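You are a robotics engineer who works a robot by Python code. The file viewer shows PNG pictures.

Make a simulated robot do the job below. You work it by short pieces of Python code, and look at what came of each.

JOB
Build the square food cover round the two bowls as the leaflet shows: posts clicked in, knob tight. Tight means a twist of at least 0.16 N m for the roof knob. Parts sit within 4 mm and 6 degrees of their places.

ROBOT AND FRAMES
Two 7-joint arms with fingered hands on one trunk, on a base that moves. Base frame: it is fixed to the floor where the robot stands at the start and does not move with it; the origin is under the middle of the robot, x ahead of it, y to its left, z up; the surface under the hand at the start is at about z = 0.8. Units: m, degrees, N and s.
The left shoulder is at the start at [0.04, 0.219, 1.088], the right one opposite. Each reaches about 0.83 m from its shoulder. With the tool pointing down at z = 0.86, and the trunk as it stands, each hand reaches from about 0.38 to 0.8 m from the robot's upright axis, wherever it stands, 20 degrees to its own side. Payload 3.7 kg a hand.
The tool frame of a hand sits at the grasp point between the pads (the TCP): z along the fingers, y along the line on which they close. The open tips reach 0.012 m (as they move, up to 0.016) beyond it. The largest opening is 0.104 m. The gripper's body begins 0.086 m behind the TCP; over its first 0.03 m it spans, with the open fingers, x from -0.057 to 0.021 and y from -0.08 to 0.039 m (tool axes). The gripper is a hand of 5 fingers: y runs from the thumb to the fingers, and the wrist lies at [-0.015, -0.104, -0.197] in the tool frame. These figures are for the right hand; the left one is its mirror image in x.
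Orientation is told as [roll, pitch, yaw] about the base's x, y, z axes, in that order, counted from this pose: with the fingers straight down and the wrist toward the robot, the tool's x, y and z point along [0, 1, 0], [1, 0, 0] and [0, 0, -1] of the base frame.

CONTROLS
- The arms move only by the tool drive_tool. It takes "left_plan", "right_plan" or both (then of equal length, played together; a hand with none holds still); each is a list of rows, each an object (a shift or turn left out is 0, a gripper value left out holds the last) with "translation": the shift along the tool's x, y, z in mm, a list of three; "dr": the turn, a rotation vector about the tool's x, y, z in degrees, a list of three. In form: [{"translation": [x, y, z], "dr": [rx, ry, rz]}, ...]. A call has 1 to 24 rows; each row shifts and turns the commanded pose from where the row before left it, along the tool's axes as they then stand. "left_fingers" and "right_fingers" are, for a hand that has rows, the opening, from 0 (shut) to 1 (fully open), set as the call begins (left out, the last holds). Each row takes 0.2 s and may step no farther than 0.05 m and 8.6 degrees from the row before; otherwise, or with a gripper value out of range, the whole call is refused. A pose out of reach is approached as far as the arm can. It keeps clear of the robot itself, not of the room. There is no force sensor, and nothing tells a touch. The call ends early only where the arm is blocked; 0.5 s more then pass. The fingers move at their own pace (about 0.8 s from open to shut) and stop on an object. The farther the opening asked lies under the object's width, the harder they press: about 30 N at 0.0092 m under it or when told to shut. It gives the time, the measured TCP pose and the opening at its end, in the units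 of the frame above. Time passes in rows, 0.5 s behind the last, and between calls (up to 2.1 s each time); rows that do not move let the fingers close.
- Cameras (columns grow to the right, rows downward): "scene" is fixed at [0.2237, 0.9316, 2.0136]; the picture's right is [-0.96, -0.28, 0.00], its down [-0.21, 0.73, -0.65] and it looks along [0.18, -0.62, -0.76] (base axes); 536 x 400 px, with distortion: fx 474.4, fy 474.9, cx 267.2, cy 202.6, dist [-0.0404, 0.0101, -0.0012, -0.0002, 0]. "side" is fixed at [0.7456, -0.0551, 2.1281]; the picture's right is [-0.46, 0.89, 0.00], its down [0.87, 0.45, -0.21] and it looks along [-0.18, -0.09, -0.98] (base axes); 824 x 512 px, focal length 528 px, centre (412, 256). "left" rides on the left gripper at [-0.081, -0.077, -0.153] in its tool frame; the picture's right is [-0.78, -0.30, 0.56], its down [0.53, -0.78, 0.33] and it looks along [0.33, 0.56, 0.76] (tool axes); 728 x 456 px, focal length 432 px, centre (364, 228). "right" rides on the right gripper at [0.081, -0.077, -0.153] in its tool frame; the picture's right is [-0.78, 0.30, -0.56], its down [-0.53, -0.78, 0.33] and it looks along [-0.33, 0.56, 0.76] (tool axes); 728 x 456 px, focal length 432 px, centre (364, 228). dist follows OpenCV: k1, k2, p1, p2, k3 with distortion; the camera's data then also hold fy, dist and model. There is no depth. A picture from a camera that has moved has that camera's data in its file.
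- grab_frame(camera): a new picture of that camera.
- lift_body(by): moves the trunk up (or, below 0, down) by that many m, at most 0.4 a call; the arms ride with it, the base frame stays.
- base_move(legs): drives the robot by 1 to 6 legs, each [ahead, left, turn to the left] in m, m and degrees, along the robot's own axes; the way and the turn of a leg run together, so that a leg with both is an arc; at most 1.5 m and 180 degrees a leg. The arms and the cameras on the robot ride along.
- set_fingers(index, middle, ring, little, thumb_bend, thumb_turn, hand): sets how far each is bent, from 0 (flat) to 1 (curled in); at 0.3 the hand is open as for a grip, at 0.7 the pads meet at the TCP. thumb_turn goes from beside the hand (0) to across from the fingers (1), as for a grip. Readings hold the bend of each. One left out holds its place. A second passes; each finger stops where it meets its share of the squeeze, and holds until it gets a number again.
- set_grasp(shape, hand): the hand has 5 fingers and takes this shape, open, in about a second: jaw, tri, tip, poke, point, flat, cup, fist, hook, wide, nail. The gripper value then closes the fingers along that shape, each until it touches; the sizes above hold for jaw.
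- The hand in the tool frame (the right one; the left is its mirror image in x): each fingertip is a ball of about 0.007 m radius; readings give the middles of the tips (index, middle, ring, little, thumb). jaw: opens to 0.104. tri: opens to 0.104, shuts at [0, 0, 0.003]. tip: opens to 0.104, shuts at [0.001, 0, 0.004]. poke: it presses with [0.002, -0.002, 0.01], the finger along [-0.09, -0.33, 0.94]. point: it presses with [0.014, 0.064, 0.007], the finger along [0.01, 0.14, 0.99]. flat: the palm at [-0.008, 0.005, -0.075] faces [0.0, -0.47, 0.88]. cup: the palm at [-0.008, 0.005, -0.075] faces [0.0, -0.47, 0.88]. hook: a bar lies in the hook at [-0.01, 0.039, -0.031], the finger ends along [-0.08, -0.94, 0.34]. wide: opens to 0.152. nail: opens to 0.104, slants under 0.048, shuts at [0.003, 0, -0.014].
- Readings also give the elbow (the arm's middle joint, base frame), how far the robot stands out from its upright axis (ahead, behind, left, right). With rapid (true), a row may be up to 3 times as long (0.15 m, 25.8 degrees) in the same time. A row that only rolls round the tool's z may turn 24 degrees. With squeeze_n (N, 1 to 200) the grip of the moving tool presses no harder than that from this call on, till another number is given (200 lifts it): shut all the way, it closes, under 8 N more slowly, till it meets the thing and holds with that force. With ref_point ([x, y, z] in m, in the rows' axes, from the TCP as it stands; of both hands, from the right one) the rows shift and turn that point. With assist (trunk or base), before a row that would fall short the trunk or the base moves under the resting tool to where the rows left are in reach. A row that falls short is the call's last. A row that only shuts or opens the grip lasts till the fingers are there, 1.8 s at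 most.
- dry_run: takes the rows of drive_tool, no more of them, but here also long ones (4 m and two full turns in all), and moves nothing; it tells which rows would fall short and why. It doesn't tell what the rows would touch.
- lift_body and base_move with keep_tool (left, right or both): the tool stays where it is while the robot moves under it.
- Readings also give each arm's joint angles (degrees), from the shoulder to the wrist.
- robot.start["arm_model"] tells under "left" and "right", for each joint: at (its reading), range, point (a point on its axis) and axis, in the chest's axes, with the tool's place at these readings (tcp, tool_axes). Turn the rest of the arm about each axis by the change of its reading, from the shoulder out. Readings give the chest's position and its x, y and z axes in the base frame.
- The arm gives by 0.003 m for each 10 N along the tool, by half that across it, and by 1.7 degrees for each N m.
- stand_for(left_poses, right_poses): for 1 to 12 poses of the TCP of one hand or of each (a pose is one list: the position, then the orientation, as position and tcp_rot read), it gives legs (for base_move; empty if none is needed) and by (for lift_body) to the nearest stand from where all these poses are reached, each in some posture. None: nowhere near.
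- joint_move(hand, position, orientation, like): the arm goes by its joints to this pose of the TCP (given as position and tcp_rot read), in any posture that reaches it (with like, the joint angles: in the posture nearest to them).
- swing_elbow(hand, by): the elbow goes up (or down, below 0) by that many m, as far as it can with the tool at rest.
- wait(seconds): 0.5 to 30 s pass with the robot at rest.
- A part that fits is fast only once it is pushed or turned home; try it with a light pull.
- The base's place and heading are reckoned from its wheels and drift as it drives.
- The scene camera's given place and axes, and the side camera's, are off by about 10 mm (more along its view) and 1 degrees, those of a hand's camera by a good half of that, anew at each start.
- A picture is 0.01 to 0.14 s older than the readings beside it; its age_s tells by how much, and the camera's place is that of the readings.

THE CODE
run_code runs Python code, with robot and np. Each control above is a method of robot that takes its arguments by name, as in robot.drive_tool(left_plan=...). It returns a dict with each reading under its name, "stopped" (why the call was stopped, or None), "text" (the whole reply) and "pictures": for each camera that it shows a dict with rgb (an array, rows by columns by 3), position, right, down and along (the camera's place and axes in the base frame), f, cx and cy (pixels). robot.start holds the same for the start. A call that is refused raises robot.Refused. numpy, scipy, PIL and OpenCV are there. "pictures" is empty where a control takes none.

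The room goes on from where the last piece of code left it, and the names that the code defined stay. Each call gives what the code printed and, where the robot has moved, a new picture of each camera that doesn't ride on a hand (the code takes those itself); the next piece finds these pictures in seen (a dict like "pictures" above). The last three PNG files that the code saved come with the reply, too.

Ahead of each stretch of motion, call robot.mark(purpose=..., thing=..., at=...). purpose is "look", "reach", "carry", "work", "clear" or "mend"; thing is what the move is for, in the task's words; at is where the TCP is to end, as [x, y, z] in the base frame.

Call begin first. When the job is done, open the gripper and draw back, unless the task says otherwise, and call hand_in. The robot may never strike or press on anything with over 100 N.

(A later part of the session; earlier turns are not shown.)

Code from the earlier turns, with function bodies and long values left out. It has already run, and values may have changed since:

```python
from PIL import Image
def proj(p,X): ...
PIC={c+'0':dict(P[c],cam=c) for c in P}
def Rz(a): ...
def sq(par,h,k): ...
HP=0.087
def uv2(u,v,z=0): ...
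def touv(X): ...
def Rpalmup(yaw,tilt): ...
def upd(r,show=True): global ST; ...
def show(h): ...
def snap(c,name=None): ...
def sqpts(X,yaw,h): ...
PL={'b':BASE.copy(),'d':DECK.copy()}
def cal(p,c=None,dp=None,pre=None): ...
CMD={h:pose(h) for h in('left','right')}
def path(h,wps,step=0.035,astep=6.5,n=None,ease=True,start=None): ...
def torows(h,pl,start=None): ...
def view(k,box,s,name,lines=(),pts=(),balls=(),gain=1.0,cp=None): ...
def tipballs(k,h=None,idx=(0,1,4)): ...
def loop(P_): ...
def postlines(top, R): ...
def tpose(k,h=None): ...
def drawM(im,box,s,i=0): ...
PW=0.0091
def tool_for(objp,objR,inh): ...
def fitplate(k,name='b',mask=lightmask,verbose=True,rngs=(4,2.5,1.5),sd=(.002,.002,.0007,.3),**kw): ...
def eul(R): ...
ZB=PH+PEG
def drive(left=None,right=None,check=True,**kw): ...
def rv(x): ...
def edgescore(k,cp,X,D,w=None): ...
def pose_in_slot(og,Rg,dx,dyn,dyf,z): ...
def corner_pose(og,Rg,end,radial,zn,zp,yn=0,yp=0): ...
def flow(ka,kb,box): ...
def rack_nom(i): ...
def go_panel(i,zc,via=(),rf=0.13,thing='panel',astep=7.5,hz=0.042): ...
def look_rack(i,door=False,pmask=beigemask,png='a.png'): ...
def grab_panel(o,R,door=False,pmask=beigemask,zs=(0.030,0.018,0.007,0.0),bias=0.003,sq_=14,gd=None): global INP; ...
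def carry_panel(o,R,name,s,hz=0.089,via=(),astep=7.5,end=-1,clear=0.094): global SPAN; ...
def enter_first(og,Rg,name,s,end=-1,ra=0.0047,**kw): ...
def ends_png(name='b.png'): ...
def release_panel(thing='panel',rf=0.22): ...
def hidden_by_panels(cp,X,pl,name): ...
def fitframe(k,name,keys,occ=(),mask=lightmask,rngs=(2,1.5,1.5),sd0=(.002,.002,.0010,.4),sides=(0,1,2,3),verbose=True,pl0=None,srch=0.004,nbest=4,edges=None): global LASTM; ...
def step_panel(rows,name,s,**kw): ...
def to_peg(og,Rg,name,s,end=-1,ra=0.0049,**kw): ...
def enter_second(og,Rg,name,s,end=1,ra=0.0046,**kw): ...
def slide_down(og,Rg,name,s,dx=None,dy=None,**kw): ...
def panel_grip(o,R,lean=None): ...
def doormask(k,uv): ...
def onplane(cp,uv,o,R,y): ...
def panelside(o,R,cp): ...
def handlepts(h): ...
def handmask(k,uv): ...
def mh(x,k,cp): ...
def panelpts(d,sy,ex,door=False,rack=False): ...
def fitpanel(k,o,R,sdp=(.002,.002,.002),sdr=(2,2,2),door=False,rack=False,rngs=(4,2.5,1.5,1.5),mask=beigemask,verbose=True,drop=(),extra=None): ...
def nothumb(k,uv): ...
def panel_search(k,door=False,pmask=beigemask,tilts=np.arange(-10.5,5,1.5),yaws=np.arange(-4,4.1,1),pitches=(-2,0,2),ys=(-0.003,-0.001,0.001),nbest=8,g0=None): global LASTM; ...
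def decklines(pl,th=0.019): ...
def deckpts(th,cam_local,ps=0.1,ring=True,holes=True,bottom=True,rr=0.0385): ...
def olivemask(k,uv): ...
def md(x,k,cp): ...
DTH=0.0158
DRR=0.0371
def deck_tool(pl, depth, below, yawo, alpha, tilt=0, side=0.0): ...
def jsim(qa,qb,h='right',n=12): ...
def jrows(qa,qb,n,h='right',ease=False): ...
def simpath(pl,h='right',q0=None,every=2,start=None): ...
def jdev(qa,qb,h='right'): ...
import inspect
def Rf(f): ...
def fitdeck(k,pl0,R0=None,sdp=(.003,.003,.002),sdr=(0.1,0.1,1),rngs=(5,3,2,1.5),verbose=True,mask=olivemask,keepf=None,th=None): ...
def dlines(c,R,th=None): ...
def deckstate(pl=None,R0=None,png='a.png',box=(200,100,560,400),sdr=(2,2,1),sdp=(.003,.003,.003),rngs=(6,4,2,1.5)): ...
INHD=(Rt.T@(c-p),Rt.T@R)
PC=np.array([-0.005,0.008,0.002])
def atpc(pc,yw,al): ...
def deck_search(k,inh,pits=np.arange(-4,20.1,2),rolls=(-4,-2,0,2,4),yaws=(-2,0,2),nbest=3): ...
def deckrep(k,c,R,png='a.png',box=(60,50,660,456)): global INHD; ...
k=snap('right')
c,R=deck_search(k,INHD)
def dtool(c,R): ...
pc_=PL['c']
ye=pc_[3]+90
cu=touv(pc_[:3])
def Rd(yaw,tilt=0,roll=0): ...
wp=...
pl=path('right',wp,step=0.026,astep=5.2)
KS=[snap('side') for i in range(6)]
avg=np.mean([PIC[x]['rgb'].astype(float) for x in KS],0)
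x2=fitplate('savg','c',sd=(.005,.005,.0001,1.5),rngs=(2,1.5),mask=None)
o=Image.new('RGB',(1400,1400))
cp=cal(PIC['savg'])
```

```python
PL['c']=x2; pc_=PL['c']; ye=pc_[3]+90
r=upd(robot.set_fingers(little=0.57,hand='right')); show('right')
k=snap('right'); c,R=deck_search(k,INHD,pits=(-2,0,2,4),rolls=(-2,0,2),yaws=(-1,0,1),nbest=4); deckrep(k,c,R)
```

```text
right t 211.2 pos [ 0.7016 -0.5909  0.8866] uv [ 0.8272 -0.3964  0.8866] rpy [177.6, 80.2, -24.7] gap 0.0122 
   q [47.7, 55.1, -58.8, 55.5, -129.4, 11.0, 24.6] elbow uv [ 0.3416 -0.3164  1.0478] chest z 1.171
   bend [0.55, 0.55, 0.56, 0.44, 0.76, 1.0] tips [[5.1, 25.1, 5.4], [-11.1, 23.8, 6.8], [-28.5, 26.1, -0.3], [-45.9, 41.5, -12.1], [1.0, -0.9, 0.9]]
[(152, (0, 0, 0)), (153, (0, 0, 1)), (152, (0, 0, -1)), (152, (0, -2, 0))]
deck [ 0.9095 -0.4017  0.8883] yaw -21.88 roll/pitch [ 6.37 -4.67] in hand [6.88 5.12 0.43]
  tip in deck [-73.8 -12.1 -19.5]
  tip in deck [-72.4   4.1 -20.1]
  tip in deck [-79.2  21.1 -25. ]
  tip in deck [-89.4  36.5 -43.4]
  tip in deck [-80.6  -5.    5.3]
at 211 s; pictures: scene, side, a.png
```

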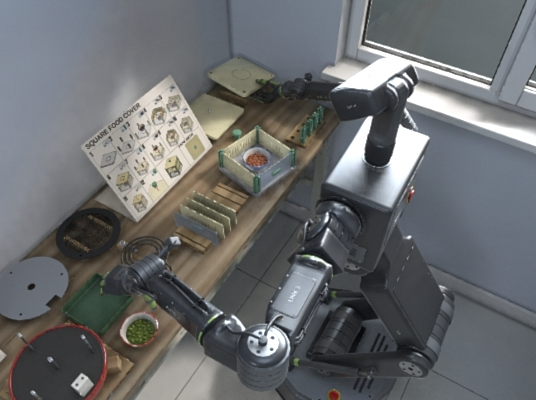

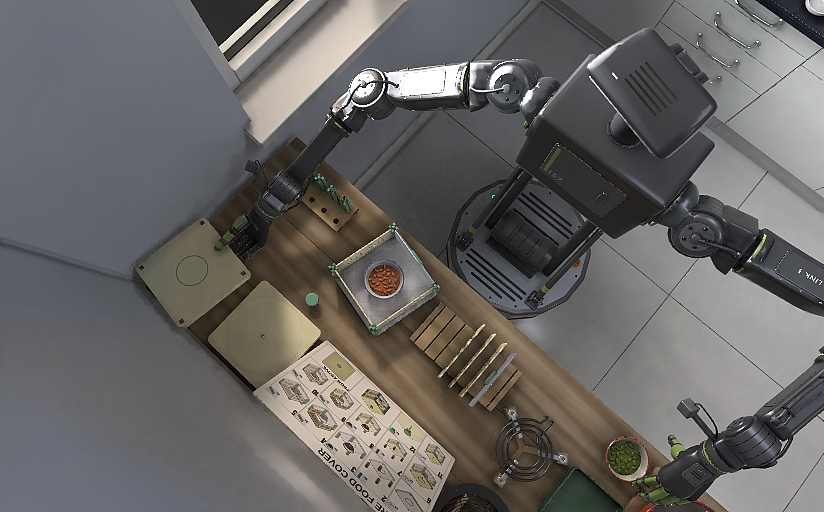

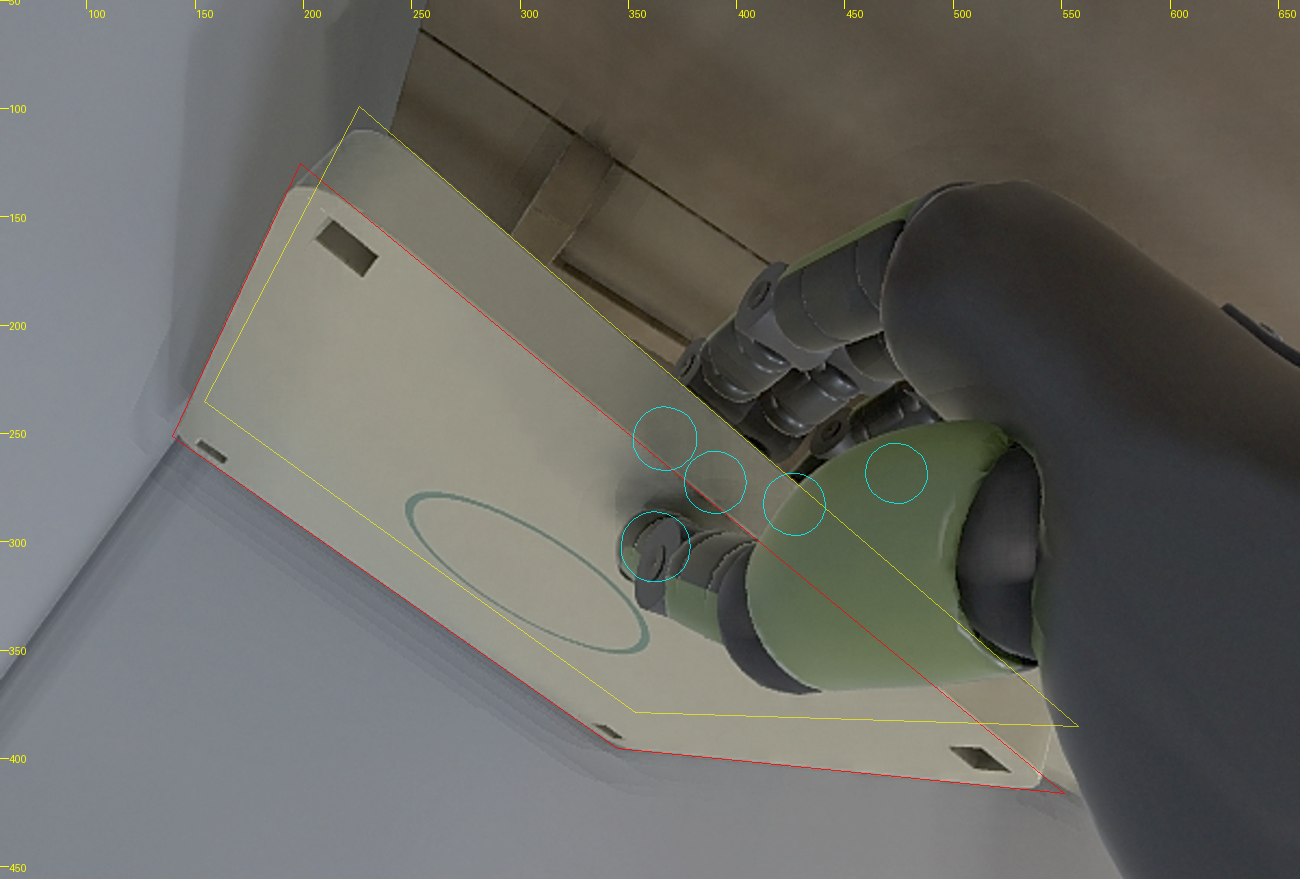

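```python
CMD['right']=tpose(k)
def deck_at(pl,th,dz=0,dx=0,dy=0,zt=0.8897,roll=0):
    # far holes over far pegs; underside pivot on the outer rib edge
    yaw=pl[3]+90; R=Rd(yaw,th,roll); ex_=Rz(yaw)@[1,0,0]; ey_=Rz(yaw)@[0,1,0]
    hole=np.r_[pl[:2],zt+(pl[2]-0.82)+PW*np.sin(np.radians(th))+dz]+ex_*(HP+dx)+ey_*dy
    return hole+R@[-HP,0,DTH],R
fin=dtool(*deck_at(pc_,12,dz=0.026)); print(touv(deck_at(pc_,12,dz=0.026)[0]))
robot.mark(purpose='carry',thing='deck',at=list(dtool(*deck_at(pc_,12))[0]))
wp=[dtool(uv2(0.885,-0.378,0.925),Rd(-20,0,3)),dtool(uv2(0.835,-0.315,0.962),Rd(-8,4)),dtool(uv2(0.745,-0.205,0.975),Rd(22,8)),dtool(uv2(0.66,-0.10,0.970),Rd(50,11)),fin]
pl=path('right',wp,step=0.024,astep=4.8); print(len(pl))
q=simpath(pl,every=3)
drive(right=pl); show('right')
k=snap('right'); c,R=deck_search(k,INHD,pits=(-2,0,2,4),rolls=(-2,0,2),yaws=(-1,0,1),nbest=4); deckrep(k,c,R,box=(0,0,728,456))
```

```text
[ 0.6223 -0.045   0.9511]
22
0 e 0.0 [  48   57  -59   59 -130   14   25] tcp [ 0.823 -0.391  0.897] minz 0.83 cam [ 0.651 -0.45   0.952] wrist [ 0.62 -0.35  0.97] elbow [ 0.34 -0.32  1.05]
3 e 0.0 [  48   69  -58   80 -128   26   25] tcp [ 0.787 -0.359  0.948] minz 0.881 cam [ 0.627 -0.43   1.021] wrist [ 0.58 -0.33  1.04] elbow [ 0.3  -0.35  1.09]
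6 e 0.0 [  50   78  -60   92 -111   27    7] tcp [ 0.745 -0.318  0.976] minz 0.91 cam [ 0.606 -0.416  1.06 ] wrist [ 0.54 -0.33  1.08] elbow [ 0.26 -0.37  1.13]
9 e 0.0 [ 48  84 -59  96 -82  28 -25] tcp [ 0.71  -0.286  0.987] minz 0.922 cam [ 0.602 -0.413  1.077] wrist [ 0.52 -0.34  1.09] elbow [ 0.24 -0.38  1.15]
12 e 0.0 [ 46  86 -57  97 -63  36 -50] tcp [ 0.68  -0.251  0.99 ] minz 0.927 cam [ 0.608 -0.399  1.085] wrist [ 0.51 -0.35  1.1 ] elbow [ 0.23 -0.38  1.16]
15 e 0.0 [ 47  86 -56  97 -55  45 -64] tcp [ 0.653 -0.213  0.99 ] minz 0.928 cam [ 0.62  -0.372  1.088] wrist [ 0.52 -0.35  1.11] elbow [ 0.23 -0.38  1.15]
18 e 0.0 [ 48  83 -55  98 -55  55 -71] tcp [ 0.627 -0.167  0.989] minz 0.929 cam [ 0.634 -0.327  1.091] wrist [ 0.53 -0.33  1.11] elbow [ 0.24 -0.38  1.14]
21 e 0.0 [ 48  79 -56 100 -57  58 -74] tcp [ 0.607 -0.122  0.972] minz 0.912 cam [ 0.642 -0.277  1.076] wrist [ 0.54 -0.29  1.1 ] elbow [ 0.26 -0.37  1.13]
right 22 rows; meas-cmd mm [-2.2  0.8  0.7] deg [ 0.11 -0.42  0.21] gap 0.0122 elbow [ 0.256 -0.378  1.133]
right t 216.8 pos [ 0.5548 -0.2697  0.9728] uv [ 0.6047 -0.1222  0.9728] rpy [47.2, 80.3, -70.7] gap 0.0122 
   q [51.9, 80.4, -60.3, 101.1, -55.6, 57.1, -75.2] elbow uv [ 0.256  -0.3779  1.1329] chest z 1.1689
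   bend [0.55, 0.55, 0.56, 0.43, 0.76, 1.0] tips [[5.5, 26.1, 5.2], [-11.1, 23.8, 6.8], [-28.5, 26.1, -0.3], [-45.6, 42.7, -11.9], [1.0, -0.9, 0.9]]
[(204, (0, 2, 1)), (204, (0, 4, 0)), (204, (0, 4, 1)), (204, (0, 2, 0))]
deck [ 0.6178 -0.0449  0.9493] yaw 62.86 roll/pitch [ 0.04 13.25] in hand [7.06 6.47 1.92]
  tip in deck [-74.3 -12.7 -20.3]
  tip in deck [-72.4   4.1 -19.9]
  tip in deck [-78.6  21.2 -25. ]
  tip in deck [-87.7  36.3 -44.8]
  tip in deck [-81.5  -4.8   5.2]
at 217 s; pictures: scene, side, a.png
```

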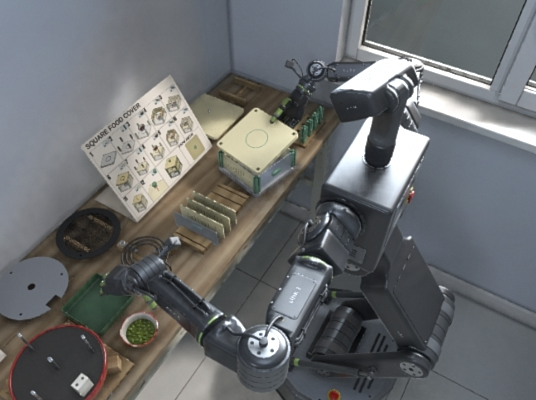

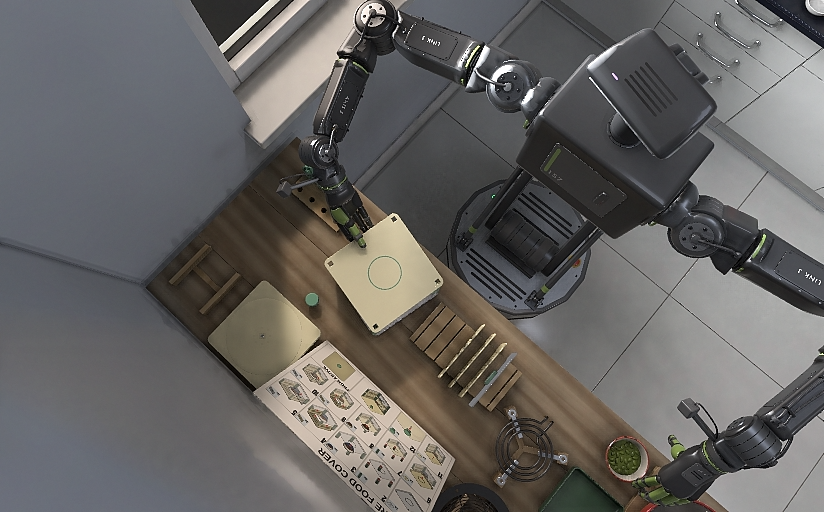

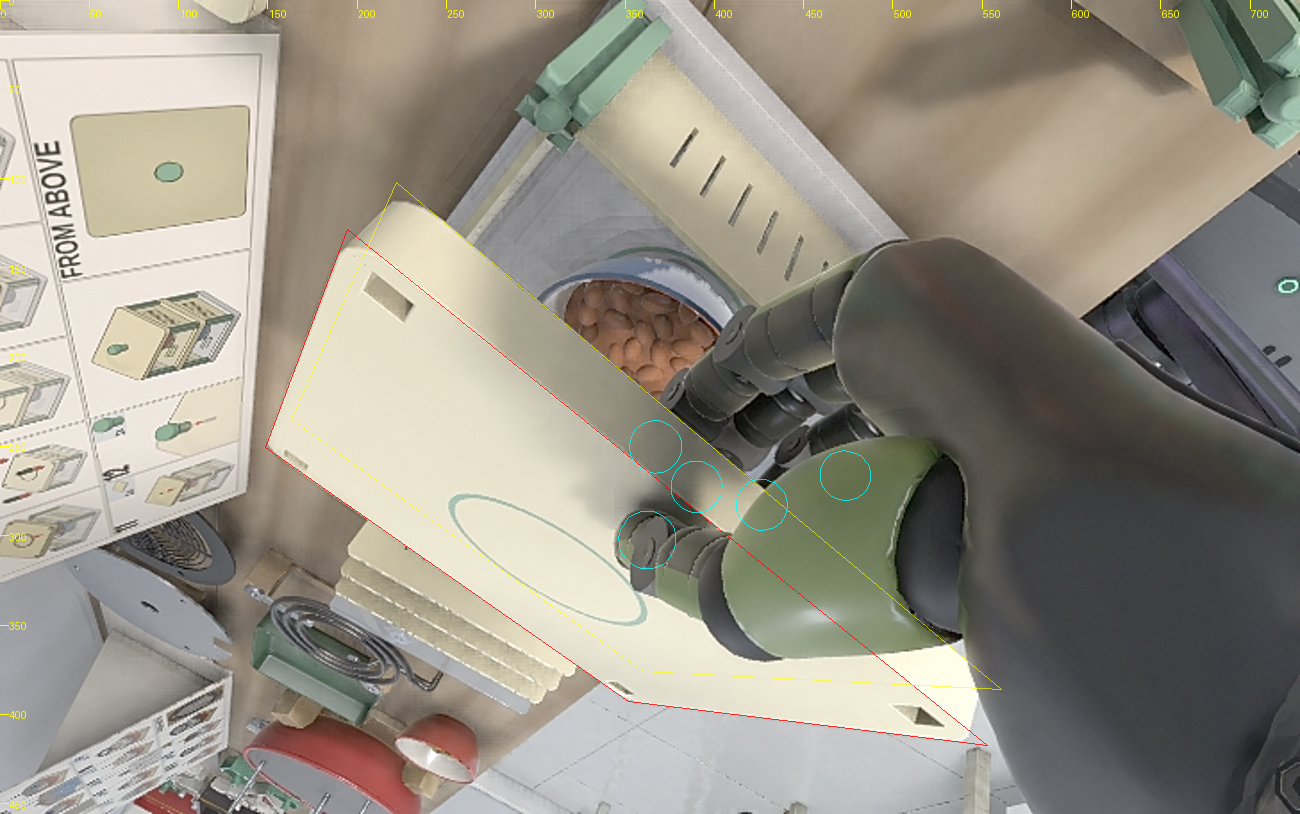

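```python
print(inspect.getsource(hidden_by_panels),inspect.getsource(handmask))
def deckpoly(c,R): 
    return [dlines(c,R)[0][:4],dlines(c,R)[1][0][:4]]
plf,ps=fitframe(k,'c',('FR',),occ=deckpoly(c,R),srch=0.005)
box=(230,0,540,200); im=view(k,box,4.3,None,lines=postlines(*ps[0])+[loop(sqpts(plf[:3],plf[3],0.1))],gain=1.0); drawM(im,box,4.3).save('a.png'); print(plf)
def holes_vs_pegs(c,R,pl):
    Q=Rz(pl[3]+90)
    for nm,(a,b) in {'FL':(1,-1),'NL':(1,1),'FR':(-1,-1),'NR':(-1,1)}.items():
        h=c+R@[a*HP,b*HP,-DTH]; pg=sq(pl,HP,nm)+[0,0,0.0697]; print('  ',nm,'hole-ribtop (ahead,left,up)',(Q.T@(h-pg)*1000).round(1))
holes_vs_pegs(c,R,plf)
ks=snap('side'); cs,Rs,sc=fitdeck(ks,np.r_[c,0],R0=R,sdp=(.003,.003,.0002),sdr=(.05,.05,1),rngs=(2,1.5),mask=None); print(eul(Rs)); holes_vs_pegs(cs,Rs,PL['c'])
box=(315,205,455,345); im=view(ks,box,7,None,lines=dlines(cs,Rs)[:1]); drawM(im,box,7).save('b.png')
```

```text
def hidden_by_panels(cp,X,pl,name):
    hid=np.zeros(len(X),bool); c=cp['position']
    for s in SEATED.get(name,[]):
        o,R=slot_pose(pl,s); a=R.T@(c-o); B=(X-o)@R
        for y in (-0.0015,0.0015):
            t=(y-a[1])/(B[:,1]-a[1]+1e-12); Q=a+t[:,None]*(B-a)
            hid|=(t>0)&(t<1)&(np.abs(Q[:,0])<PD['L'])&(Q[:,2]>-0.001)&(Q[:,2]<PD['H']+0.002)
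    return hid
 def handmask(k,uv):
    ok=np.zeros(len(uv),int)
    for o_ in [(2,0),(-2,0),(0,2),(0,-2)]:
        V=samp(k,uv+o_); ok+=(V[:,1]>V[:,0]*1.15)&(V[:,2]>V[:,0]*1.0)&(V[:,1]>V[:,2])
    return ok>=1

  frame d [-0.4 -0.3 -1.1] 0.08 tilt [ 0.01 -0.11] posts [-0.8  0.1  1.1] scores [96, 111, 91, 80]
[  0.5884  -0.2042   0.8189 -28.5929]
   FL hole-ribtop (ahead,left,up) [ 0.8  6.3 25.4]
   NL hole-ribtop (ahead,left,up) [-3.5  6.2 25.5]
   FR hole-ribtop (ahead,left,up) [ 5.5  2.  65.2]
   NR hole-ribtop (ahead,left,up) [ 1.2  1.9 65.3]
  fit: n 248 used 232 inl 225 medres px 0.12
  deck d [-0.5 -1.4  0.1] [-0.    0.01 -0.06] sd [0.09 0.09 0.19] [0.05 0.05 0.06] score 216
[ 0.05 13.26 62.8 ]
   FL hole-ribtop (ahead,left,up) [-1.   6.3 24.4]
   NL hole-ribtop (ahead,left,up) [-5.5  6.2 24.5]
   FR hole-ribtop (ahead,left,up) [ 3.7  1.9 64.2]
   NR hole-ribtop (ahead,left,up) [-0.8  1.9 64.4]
at 217 s; pictures: a.png, b.png
```

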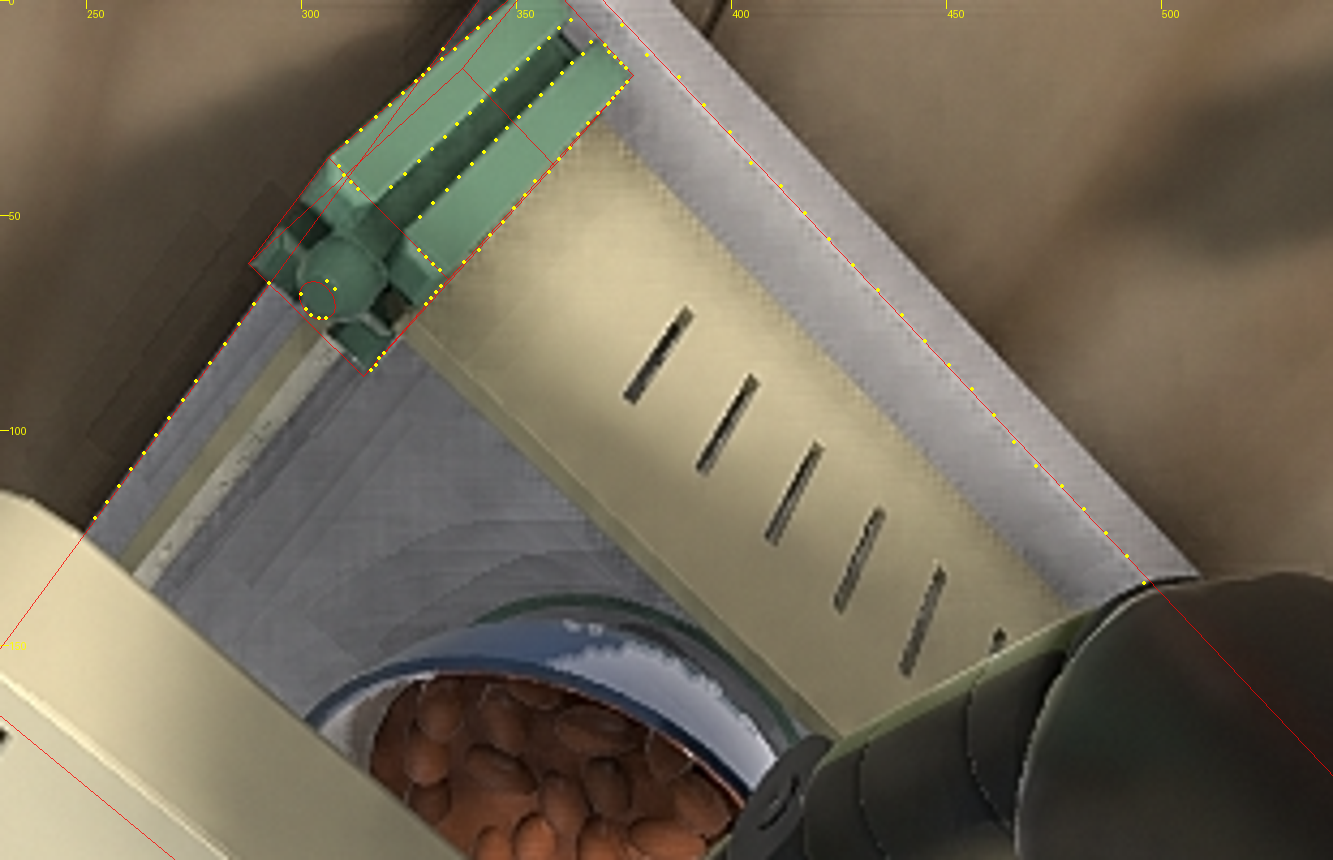

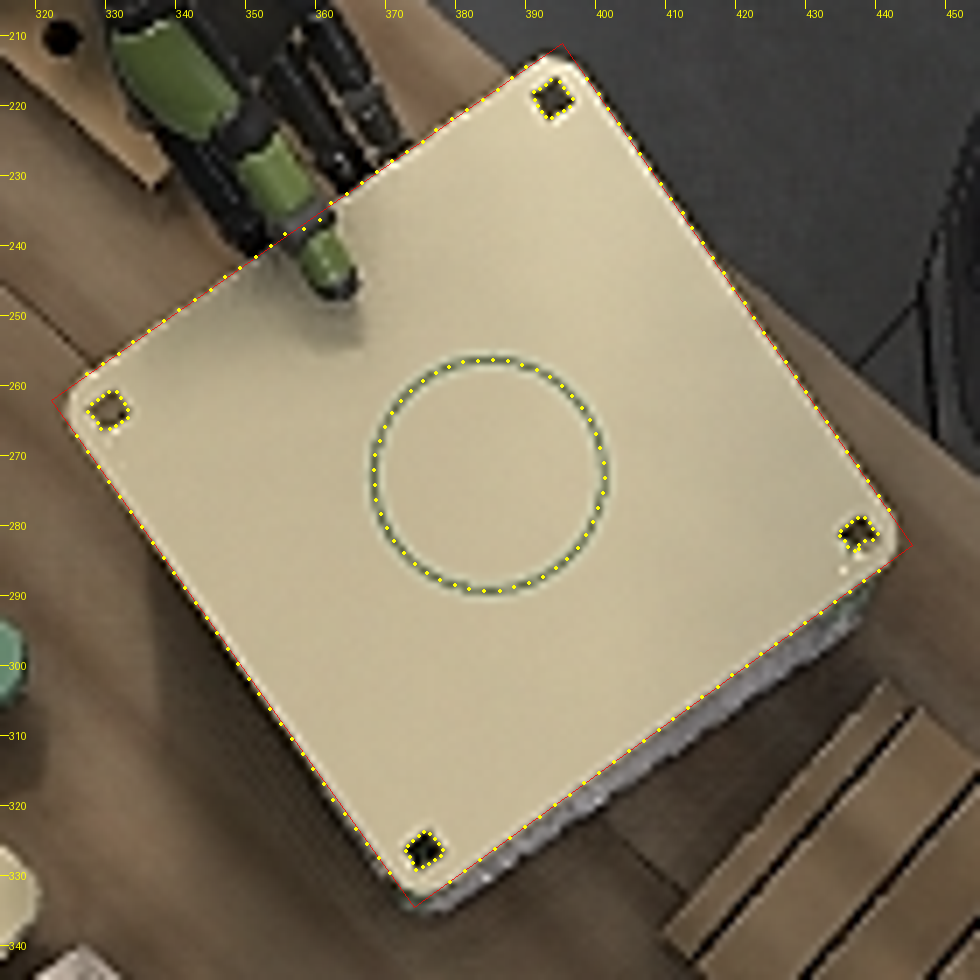

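```python
def deck_move(cs,Rs,k,tgts):
    # apply the rigid motion that takes the measured deck to each target
    p,Rt=tpose(k); CMD['right']=(p,Rt); inh=(Rt.T@(cs-p),Rt.T@Rs); return [tool_for(a,b,inh) for a,b in tgts]
def deck_meas(pits=(-2,0,2),png=True,R0=None):
    k=snap('right'); c,R=deck_search(k,INHD,pits=pits,rolls=(-2,0,2),yaws=(-1,0,1),nbest=3); deckrep(k,c,R,png=None)
    plf,ps=fitframe(k,'c',('FR',),occ=deckpoly(c,R),srch=0.004)
    if png:
        box=(130,0,560,330); im=view(k,box,3,None,lines=postlines(*ps[0])+[loop(sqpts(plf[:3],plf[3],0.1))]+dlines(c,R),balls=tipballs(k,idx=(0,1,2,3,4))); drawM(im,box,3).save('a.png')
    holes_vs_pegs(c,R,plf)
    ks=snap('side'); c1=c+(PL['c'][:3]-plf[:3]); cs,Rs,sc=fitdeck(ks,np.r_[c1,0],R0=R,sdp=(.003,.003,.0002),sdr=(.05,.05,1),rngs=(2,1.5),mask=None); holes_vs_pegs(cs,Rs,PL['c'])
    if png: box=(315,205,455,345); view(ks,box,7,'b.png')
    return k,c,R,cs,Rs,plf
c_use=cs+Rz(ye)@[0.0004,0,0]+[0,0,0.0005]
w=deck_move(c_use,Rs,k,[deck_at(pc_,12.5,dz=0.018),deck_at(pc_,12.5,dz=0.0095)])
drive(right=path('right',w,n=4))
k,c,R,cs,Rs,plf=deck_meas()
```

```text
right 4 rows; meas-cmd mm [-0.8  0.6  1.3] deg [-0.03  0.1   0.06] gap 0.0123 elbow [ 0.251 -0.377  1.13 ]
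[(206, (0, 0, 0)), (206, (0, 0, 1)), (206, (0, 0, -1))]
deck [ 0.6212 -0.044   0.9345] yaw 61.83 roll/pitch [ 0.05 12.75] in hand [7.03 6.57 2.11]
  tip in deck [-74.2 -12.6 -20.4]
  tip in deck [-72.3   4.1 -19.9]
  tip in deck [-78.4  21.2 -25. ]
  tip in deck [-87.4  36.4 -44.8]
  tip in deck [-81.4  -4.8   5.2]
  frame d [-1.   0.4 -1.4] 0.03 tilt [0.02 0.06] posts [-0.4  0.   1.8] scores [107, 76, 105, 62]
   FL hole-ribtop (ahead,left,up) [ 1.2  1.  11.5]
   NL hole-ribtop (ahead,left,up) [-0.3  1.  11.7]
   FR hole-ribtop (ahead,left,up) [ 5.5 -0.4 49.9]
   NR hole-ribtop (ahead,left,up) [ 4.  -0.5 50. ]
  fit: n 248 used 228 inl 222 medres px 0.07
  deck d [ 0.1 -0.4  0. ] [-0.   0.  -0.1] sd [0.08 0.09 0.19] [0.05 0.05 0.06] score 216
   FL hole-ribtop (ahead,left,up) [ 0.7  0.6 11.5]
   NL hole-ribtop (ahead,left,up) [-0.4  0.6 11.7]
   FR hole-ribtop (ahead,left,up) [ 5.  -0.6 49.9]
   NR hole-ribtop (ahead,left,up) [ 3.9 -0.6 50. ]
at 218 s; pictures: scene, side, a.png, b.png
```

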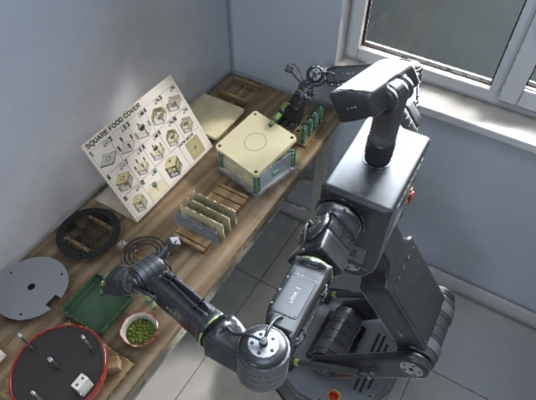

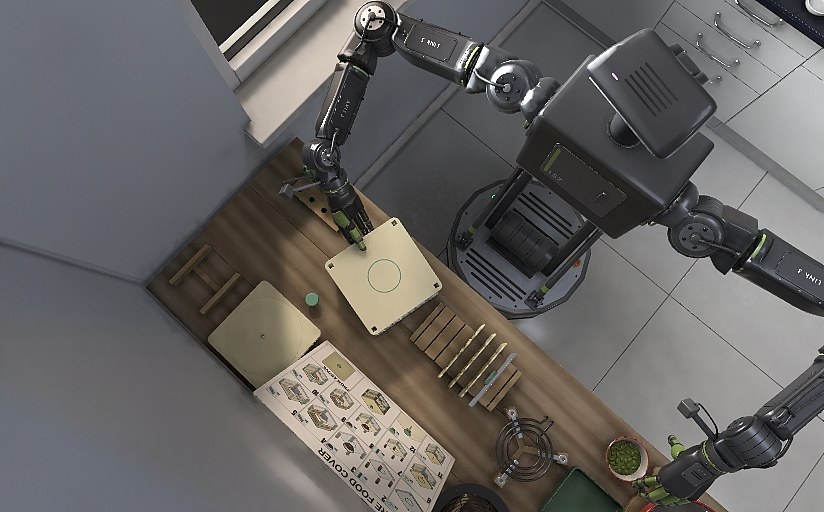

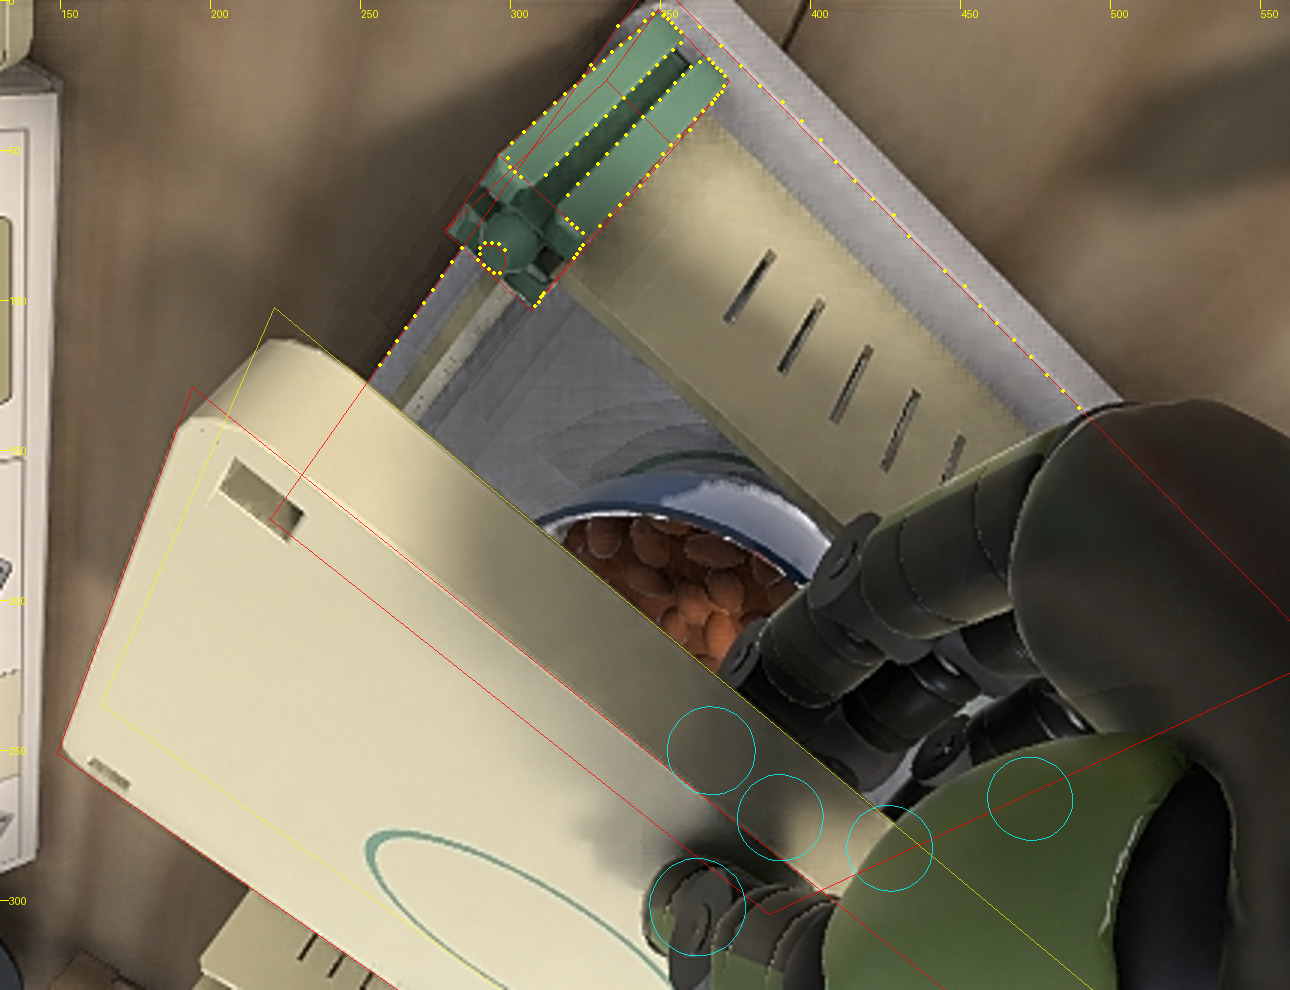

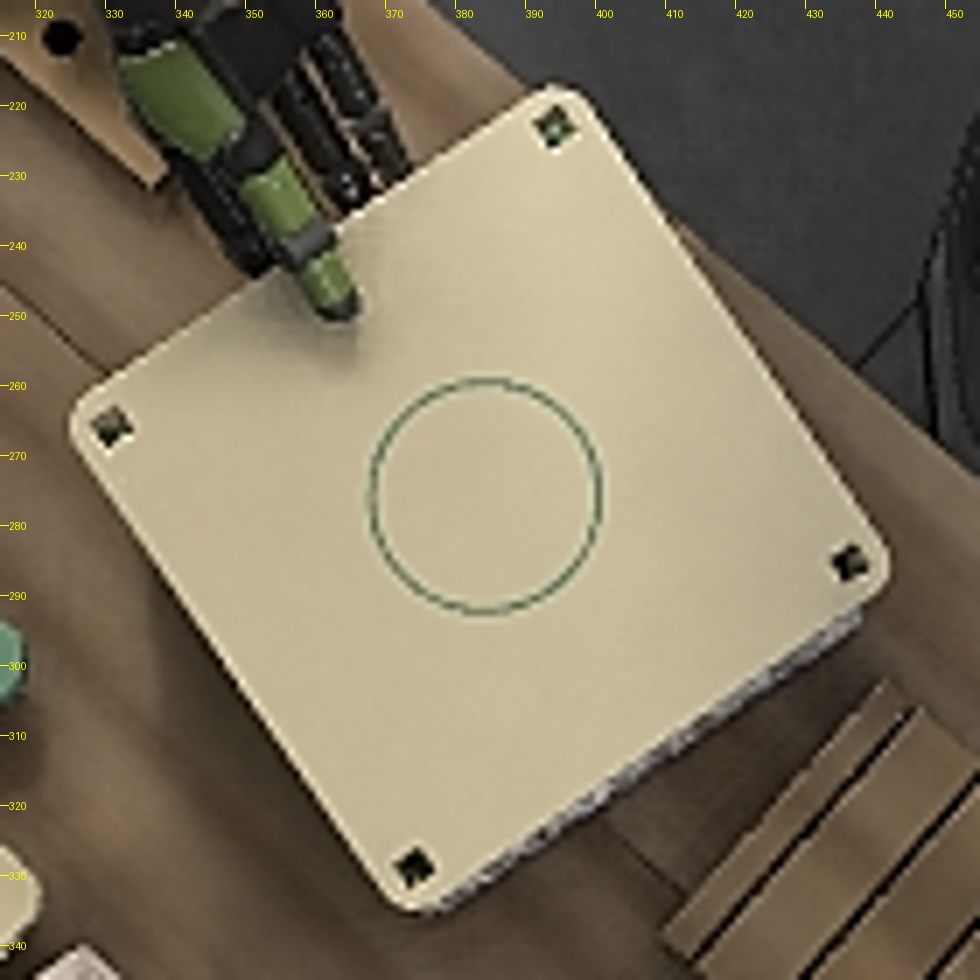

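```python
w=deck_move(0.5*(cs+c+(PL['c'][:3]-plf[:3])),R,k,[deck_at(pc_,12.9,dz=z) for z in (0.0075,0.004,0.0005,-0.002,-0.003)])
drive(right=w)
k,c,R,cs,Rs,plf=deck_meas(pits=(-3,-1.5,0))
```

```text
right 5 rows; meas-cmd mm [2.1 0.9 1.6] deg [ 0.2  -0.01 -0.1 ] gap 0.0122 elbow [ 0.254 -0.375  1.127]
[(208, (0, 0, 0)), (208, (0, 0, 1)), (208, (0, -1.5, 0))]
deck [ 0.6227 -0.0436  0.9244] yaw 61.31 roll/pitch [ 0.06 12.08] in hand [6.95 6.02 2.14]
  tip in deck [-74.2 -12.6 -20.4]
  tip in deck [-72.3   4.1 -19.9]
  tip in deck [-78.4  21.3 -25. ]
  tip in deck [-87.6  36.5 -44.7]
  tip in deck [-81.2  -4.8   5.2]
  frame d [ 0.   0.1 -1.3] -0.05 tilt [0.01 0.02] posts [-0.3  0.1  1.8] scores [105, 78, 105, 68]
   FL hole-ribtop (ahead,left,up) [1.3 0.  2.2]
   NL hole-ribtop (ahead,left,up) [1.3 0.  2.4]
   FR hole-ribtop (ahead,left,up) [ 5.2 -0.1 38.6]
   NR hole-ribtop (ahead,left,up) [ 5.1 -0.1 38.8]
  fit: n 248 used 232 inl 221 medres px 0.07
  deck d [ 0.1 -0.3  0. ] [-0.    0.    0.01] sd [0.08 0.09 0.19] [0.05 0.05 0.06] score 217
   FL hole-ribtop (ahead,left,up) [ 1.  -0.3  2.3]
   NL hole-ribtop (ahead,left,up) [ 1.1 -0.3  2.4]
   FR hole-ribtop (ahead,left,up) [ 4.9 -0.3 38.6]
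   NR hole-ribtop (ahead,left,up) [ 4.9 -0.3 38.8]
at 219 s; pictures: scene, side, a.png, b.png
```

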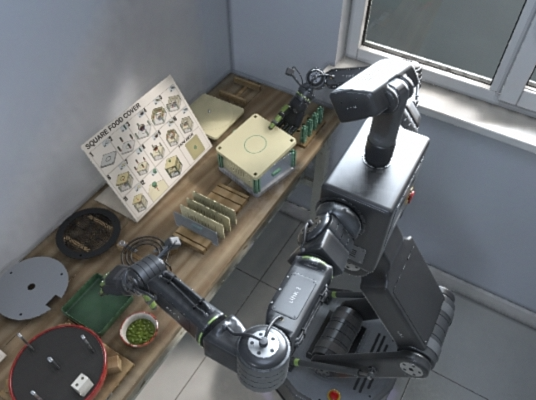

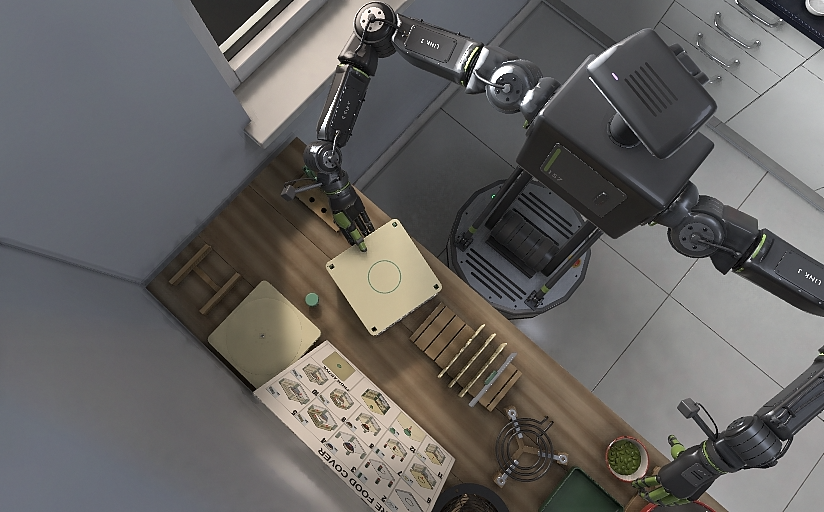

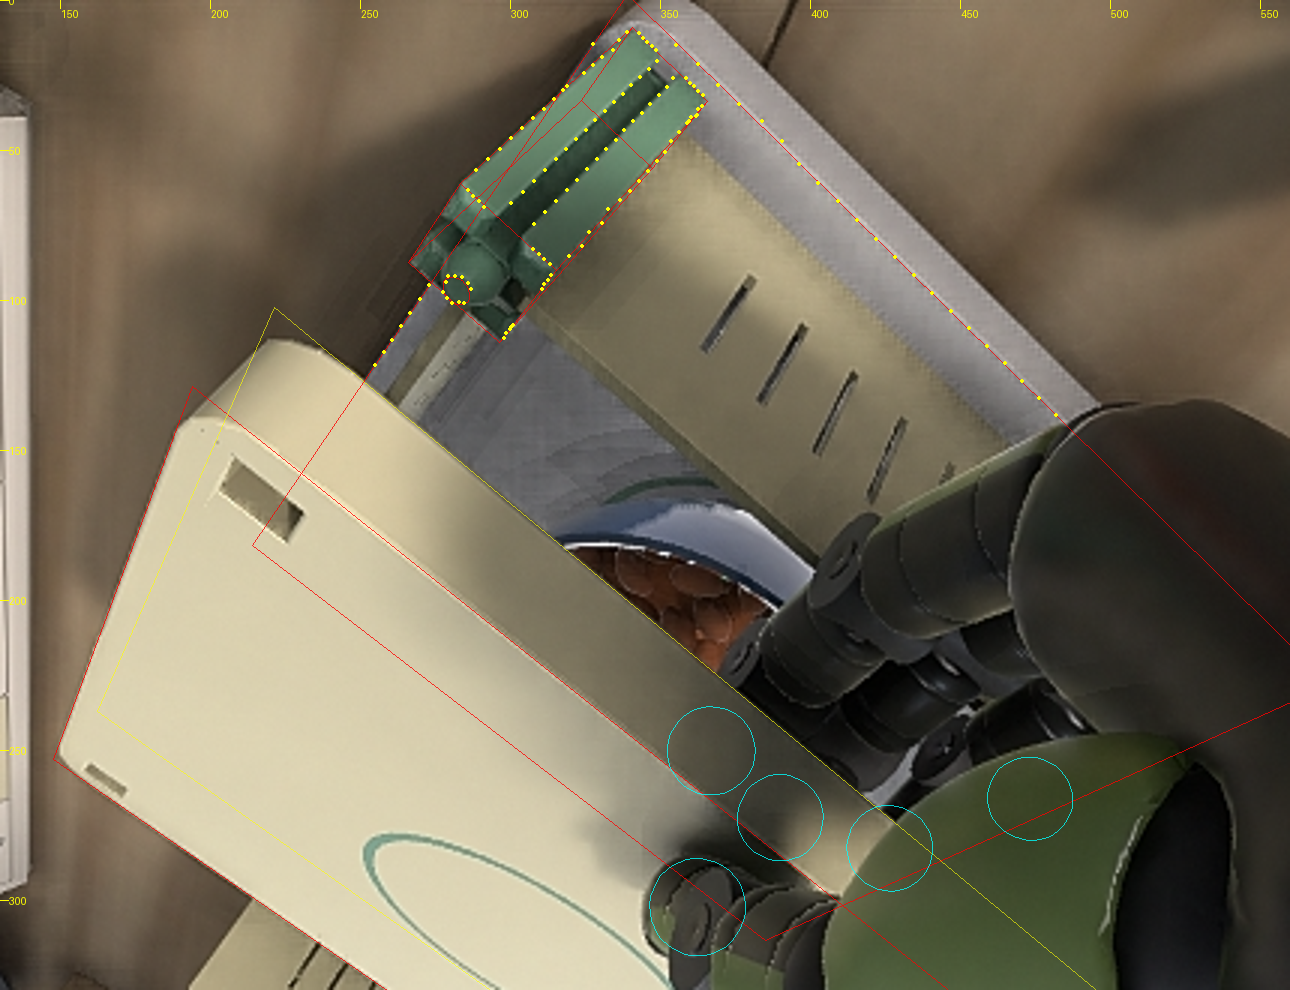

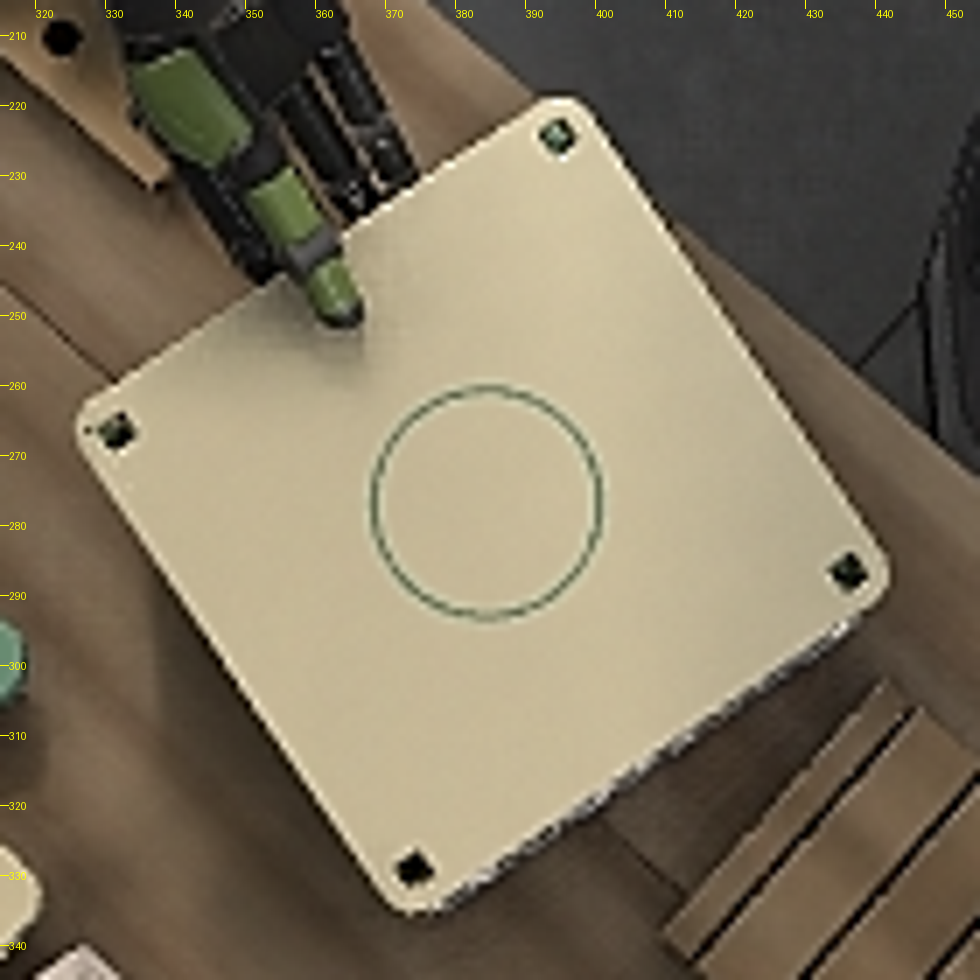

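```python
Q=Rz(plf[3]+90); O=np.r_[plf[:2],plf[2]+0.0697]; p,Rt=tpose(k); CMD['right']=(p,Rt)
TP=np.array([-0.002,0.0304,0.004]); t0=Q.T@(p+Rt@TP-O); print('tip now',t0*1000,eul(Q.T@Rt@Rpalmup(0,0).T))
def attip(x,z,al,y=None,roll=0,O=None,Q_=None):
    R_=Q@rv([0,al,0])@rv([roll,0,0])@Rpalmup(0,0); return globals()['O']+Q@[x,t0[1] if y is None else y,z]-R_@TP,R_
robot.mark(purpose='carry',thing='deck',at=list(attip(-0.0975,-0.008,22)[0]))
pl=[(p,Rt),(p,Rt),attip(t0[0]-0.002,t0[2]-0.001,9,roll=-5),attip(t0[0]-0.006,t0[2]-0.003,13,roll=-3),attip(t0[0]-0.011,t0[2]-0.005,17,roll=-1),attip(-0.088,0.019,19.5),attip(-0.090,0.018,20)]
simpath(pl+[attip(-0.0975,-0.012,22)],every=3)
drive(right=pl,rf=0.45); show('right')
```

```text
tip now [-71.8854  -5.7261  26.486 ] [-7.    5.84 -1.38]
0 e 0.0 [ 48  79 -62 100 -55  52 -77] tcp [ 0.607 -0.121  0.946] minz 0.885 cam [ 0.637 -0.279  1.047] wrist [ 0.53 -0.29  1.07] elbow [ 0.25 -0.37  1.13]
3 e 0.0 [ 54  77 -63  99 -64  61 -68] tcp [ 0.609 -0.124  0.943] minz 0.892 cam [ 0.651 -0.27   1.056] wrist [ 0.55 -0.28  1.09] elbow [ 0.27 -0.37  1.12]
6 e 0.0 [ 57  75 -64  99 -70  68 -60] tcp [ 0.608 -0.133  0.936] minz 0.891 cam [ 0.658 -0.266  1.061] wrist [ 0.56 -0.27  1.1 ] elbow [ 0.28 -0.37  1.12]
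7 e 0.0 [ 55  74 -65  97 -73  65 -61] tcp [ 0.606 -0.139  0.906] minz 0.861 cam [ 0.657 -0.268  1.035] wrist [ 0.56 -0.27  1.08] elbow [ 0.28 -0.37  1.12]
right 7 rows; meas-cmd mm [-0.3  0.8 -1. ] deg [-0.28  0.12 -0.57] gap 0.047 elbow [ 0.277 -0.37   1.125]
right t 222.6 pos [ 0.5552 -0.2798  0.9354] uv [ 0.6076 -0.1319  0.9354] rpy [0.1, 69.7, -119.2] gap 0.047 
   q [57.1, 75.3, -63.0, 99.3, -70.9, 67.5, -59.0] elbow uv [ 0.2768 -0.3702  1.1248] chest z 1.1689
   bend [0.52, 0.52, 0.52, 0.52, 0.52, 1.0] tips [[6.6, 29.7, 4.0], [-10.5, 31.0, 4.1], [-27.9, 31.9, -0.3], [-42.2, 32.2, -12.6], [-0.4, -31.0, 2.2]]
at 223 s; pictures: scene, side
```

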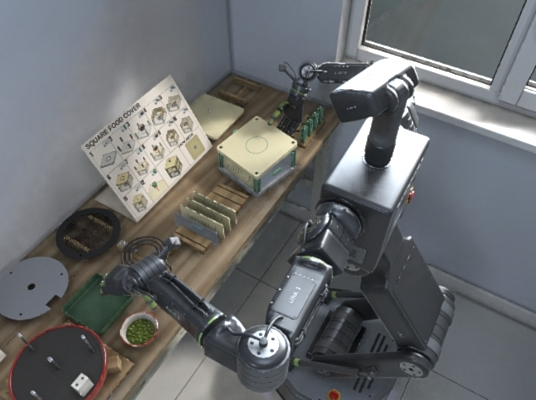

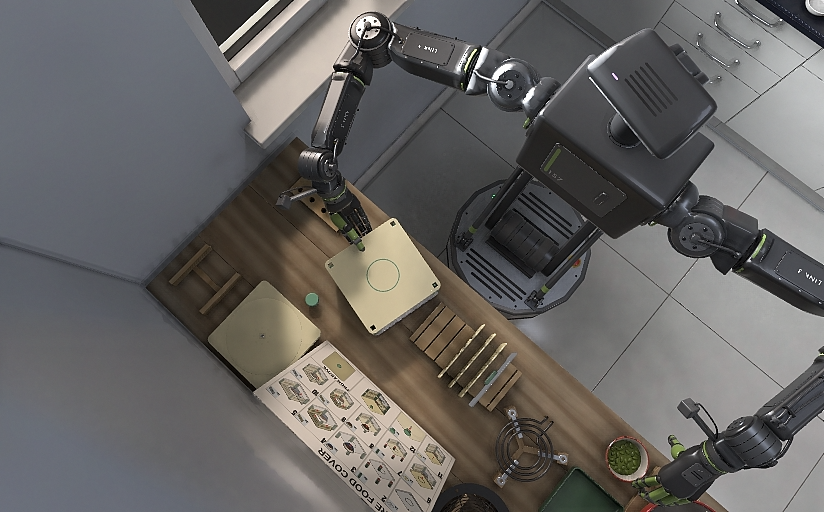

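```python
def deck_rest(th0,png=True):
    global O,Q
    k=snap('right'); best=None
    for th in np.arange(max(0,th0-3),th0+3.1,1.0):
        c0,R0=deck_at(PL['c'],th,dz=-0.001); c,R,sc=fitdeck(k,np.r_[c0,0],R0=R0,sdr=(1,2,1),sdp=(.003,.003,.003),rngs=(6,3,2,1.5),verbose=False)
        if best is None or sc>best[2]: best=(c,R,sc)
    c,R,sc=best; print('deck',touv(c).round(4),eul(Rz(-PL['c'][3]-90)@R),round(sc))
    plf,ps=fitframe(k,'c',('FR',),occ=deckpoly(c,R),srch=0.004); holes_vs_pegs(c,R,plf)
    Q=Rz(plf[3]+90); O=np.r_[plf[:2],plf[2]+0.0697]
    for X,_ in tipballs(k,idx=(0,1,2,3)): print('  tip in frame',(Q.T@(X-O)*1000).round(1),'in deck',(R.T@(X-c)*1000).round(1))
    if png:
        box=(130,20,560,350); im=view(k,box,3,None,lines=postlines(*ps[0])+[loop(sqpts(plf[:3],plf[3],0.1))]+dlines(c,R),balls=tipballs(k,idx=(0,1,2,3,4))); drawM(im,box,3).save('a.png')
    ks=snap('side'); c1=c+(PL['c'][:3]-plf[:3]); cs,Rs,sc=fitdeck(ks,np.r_[c1,0],R0=R,sdp=(.003,.003,.0002),sdr=(.05,.05,1),rngs=(2,1.5),mask=None,verbose=False); holes_vs_pegs(cs,Rs,PL['c'])
    return k,c,R,plf
k,c,R,plf=deck_rest(8)
```

```text
deck [ 0.6205 -0.0498  0.9167] [0.16 7.08 0.15] 172
  frame d [-1.6  0.3 -2.2] 0.46 tilt [0.04 0.03] posts [-1.   0.  -1.5] scores [101, 90, 101, 91]
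   FL hole-ribtop (ahead,left,up) [-2.5 -1.3  2.6]
   NL hole-ribtop (ahead,left,up) [-1.5 -1.3  3.1]
   FR hole-ribtop (ahead,left,up) [-1.2 -0.4 24. ]
   NR hole-ribtop (ahead,left,up) [-0.2 -0.4 24.5]
  tip in frame [-90.6 -14.3  18.5] in deck [-89.1 -13.9 -21.8]
  tip in frame [-90.7   2.8  17.3] in deck [-89.1   3.2 -23.1]
  tip in frame [-94.8  20.3  18. ] in deck [-93.4  20.6 -22.9]
  tip in frame [-106.2   34.8   22. ] in deck [-105.3   35.1  -20.4]
   FL hole-ribtop (ahead,left,up) [-2.6 -0.4  2.5]
   NL hole-ribtop (ahead,left,up) [-2.7 -0.4  3. ]
   FR hole-ribtop (ahead,left,up) [-1.2 -0.7 23.9]
   NR hole-ribtop (ahead,left,up) [-1.4 -0.7 24.4]
at 223 s; pictures: a.png
```

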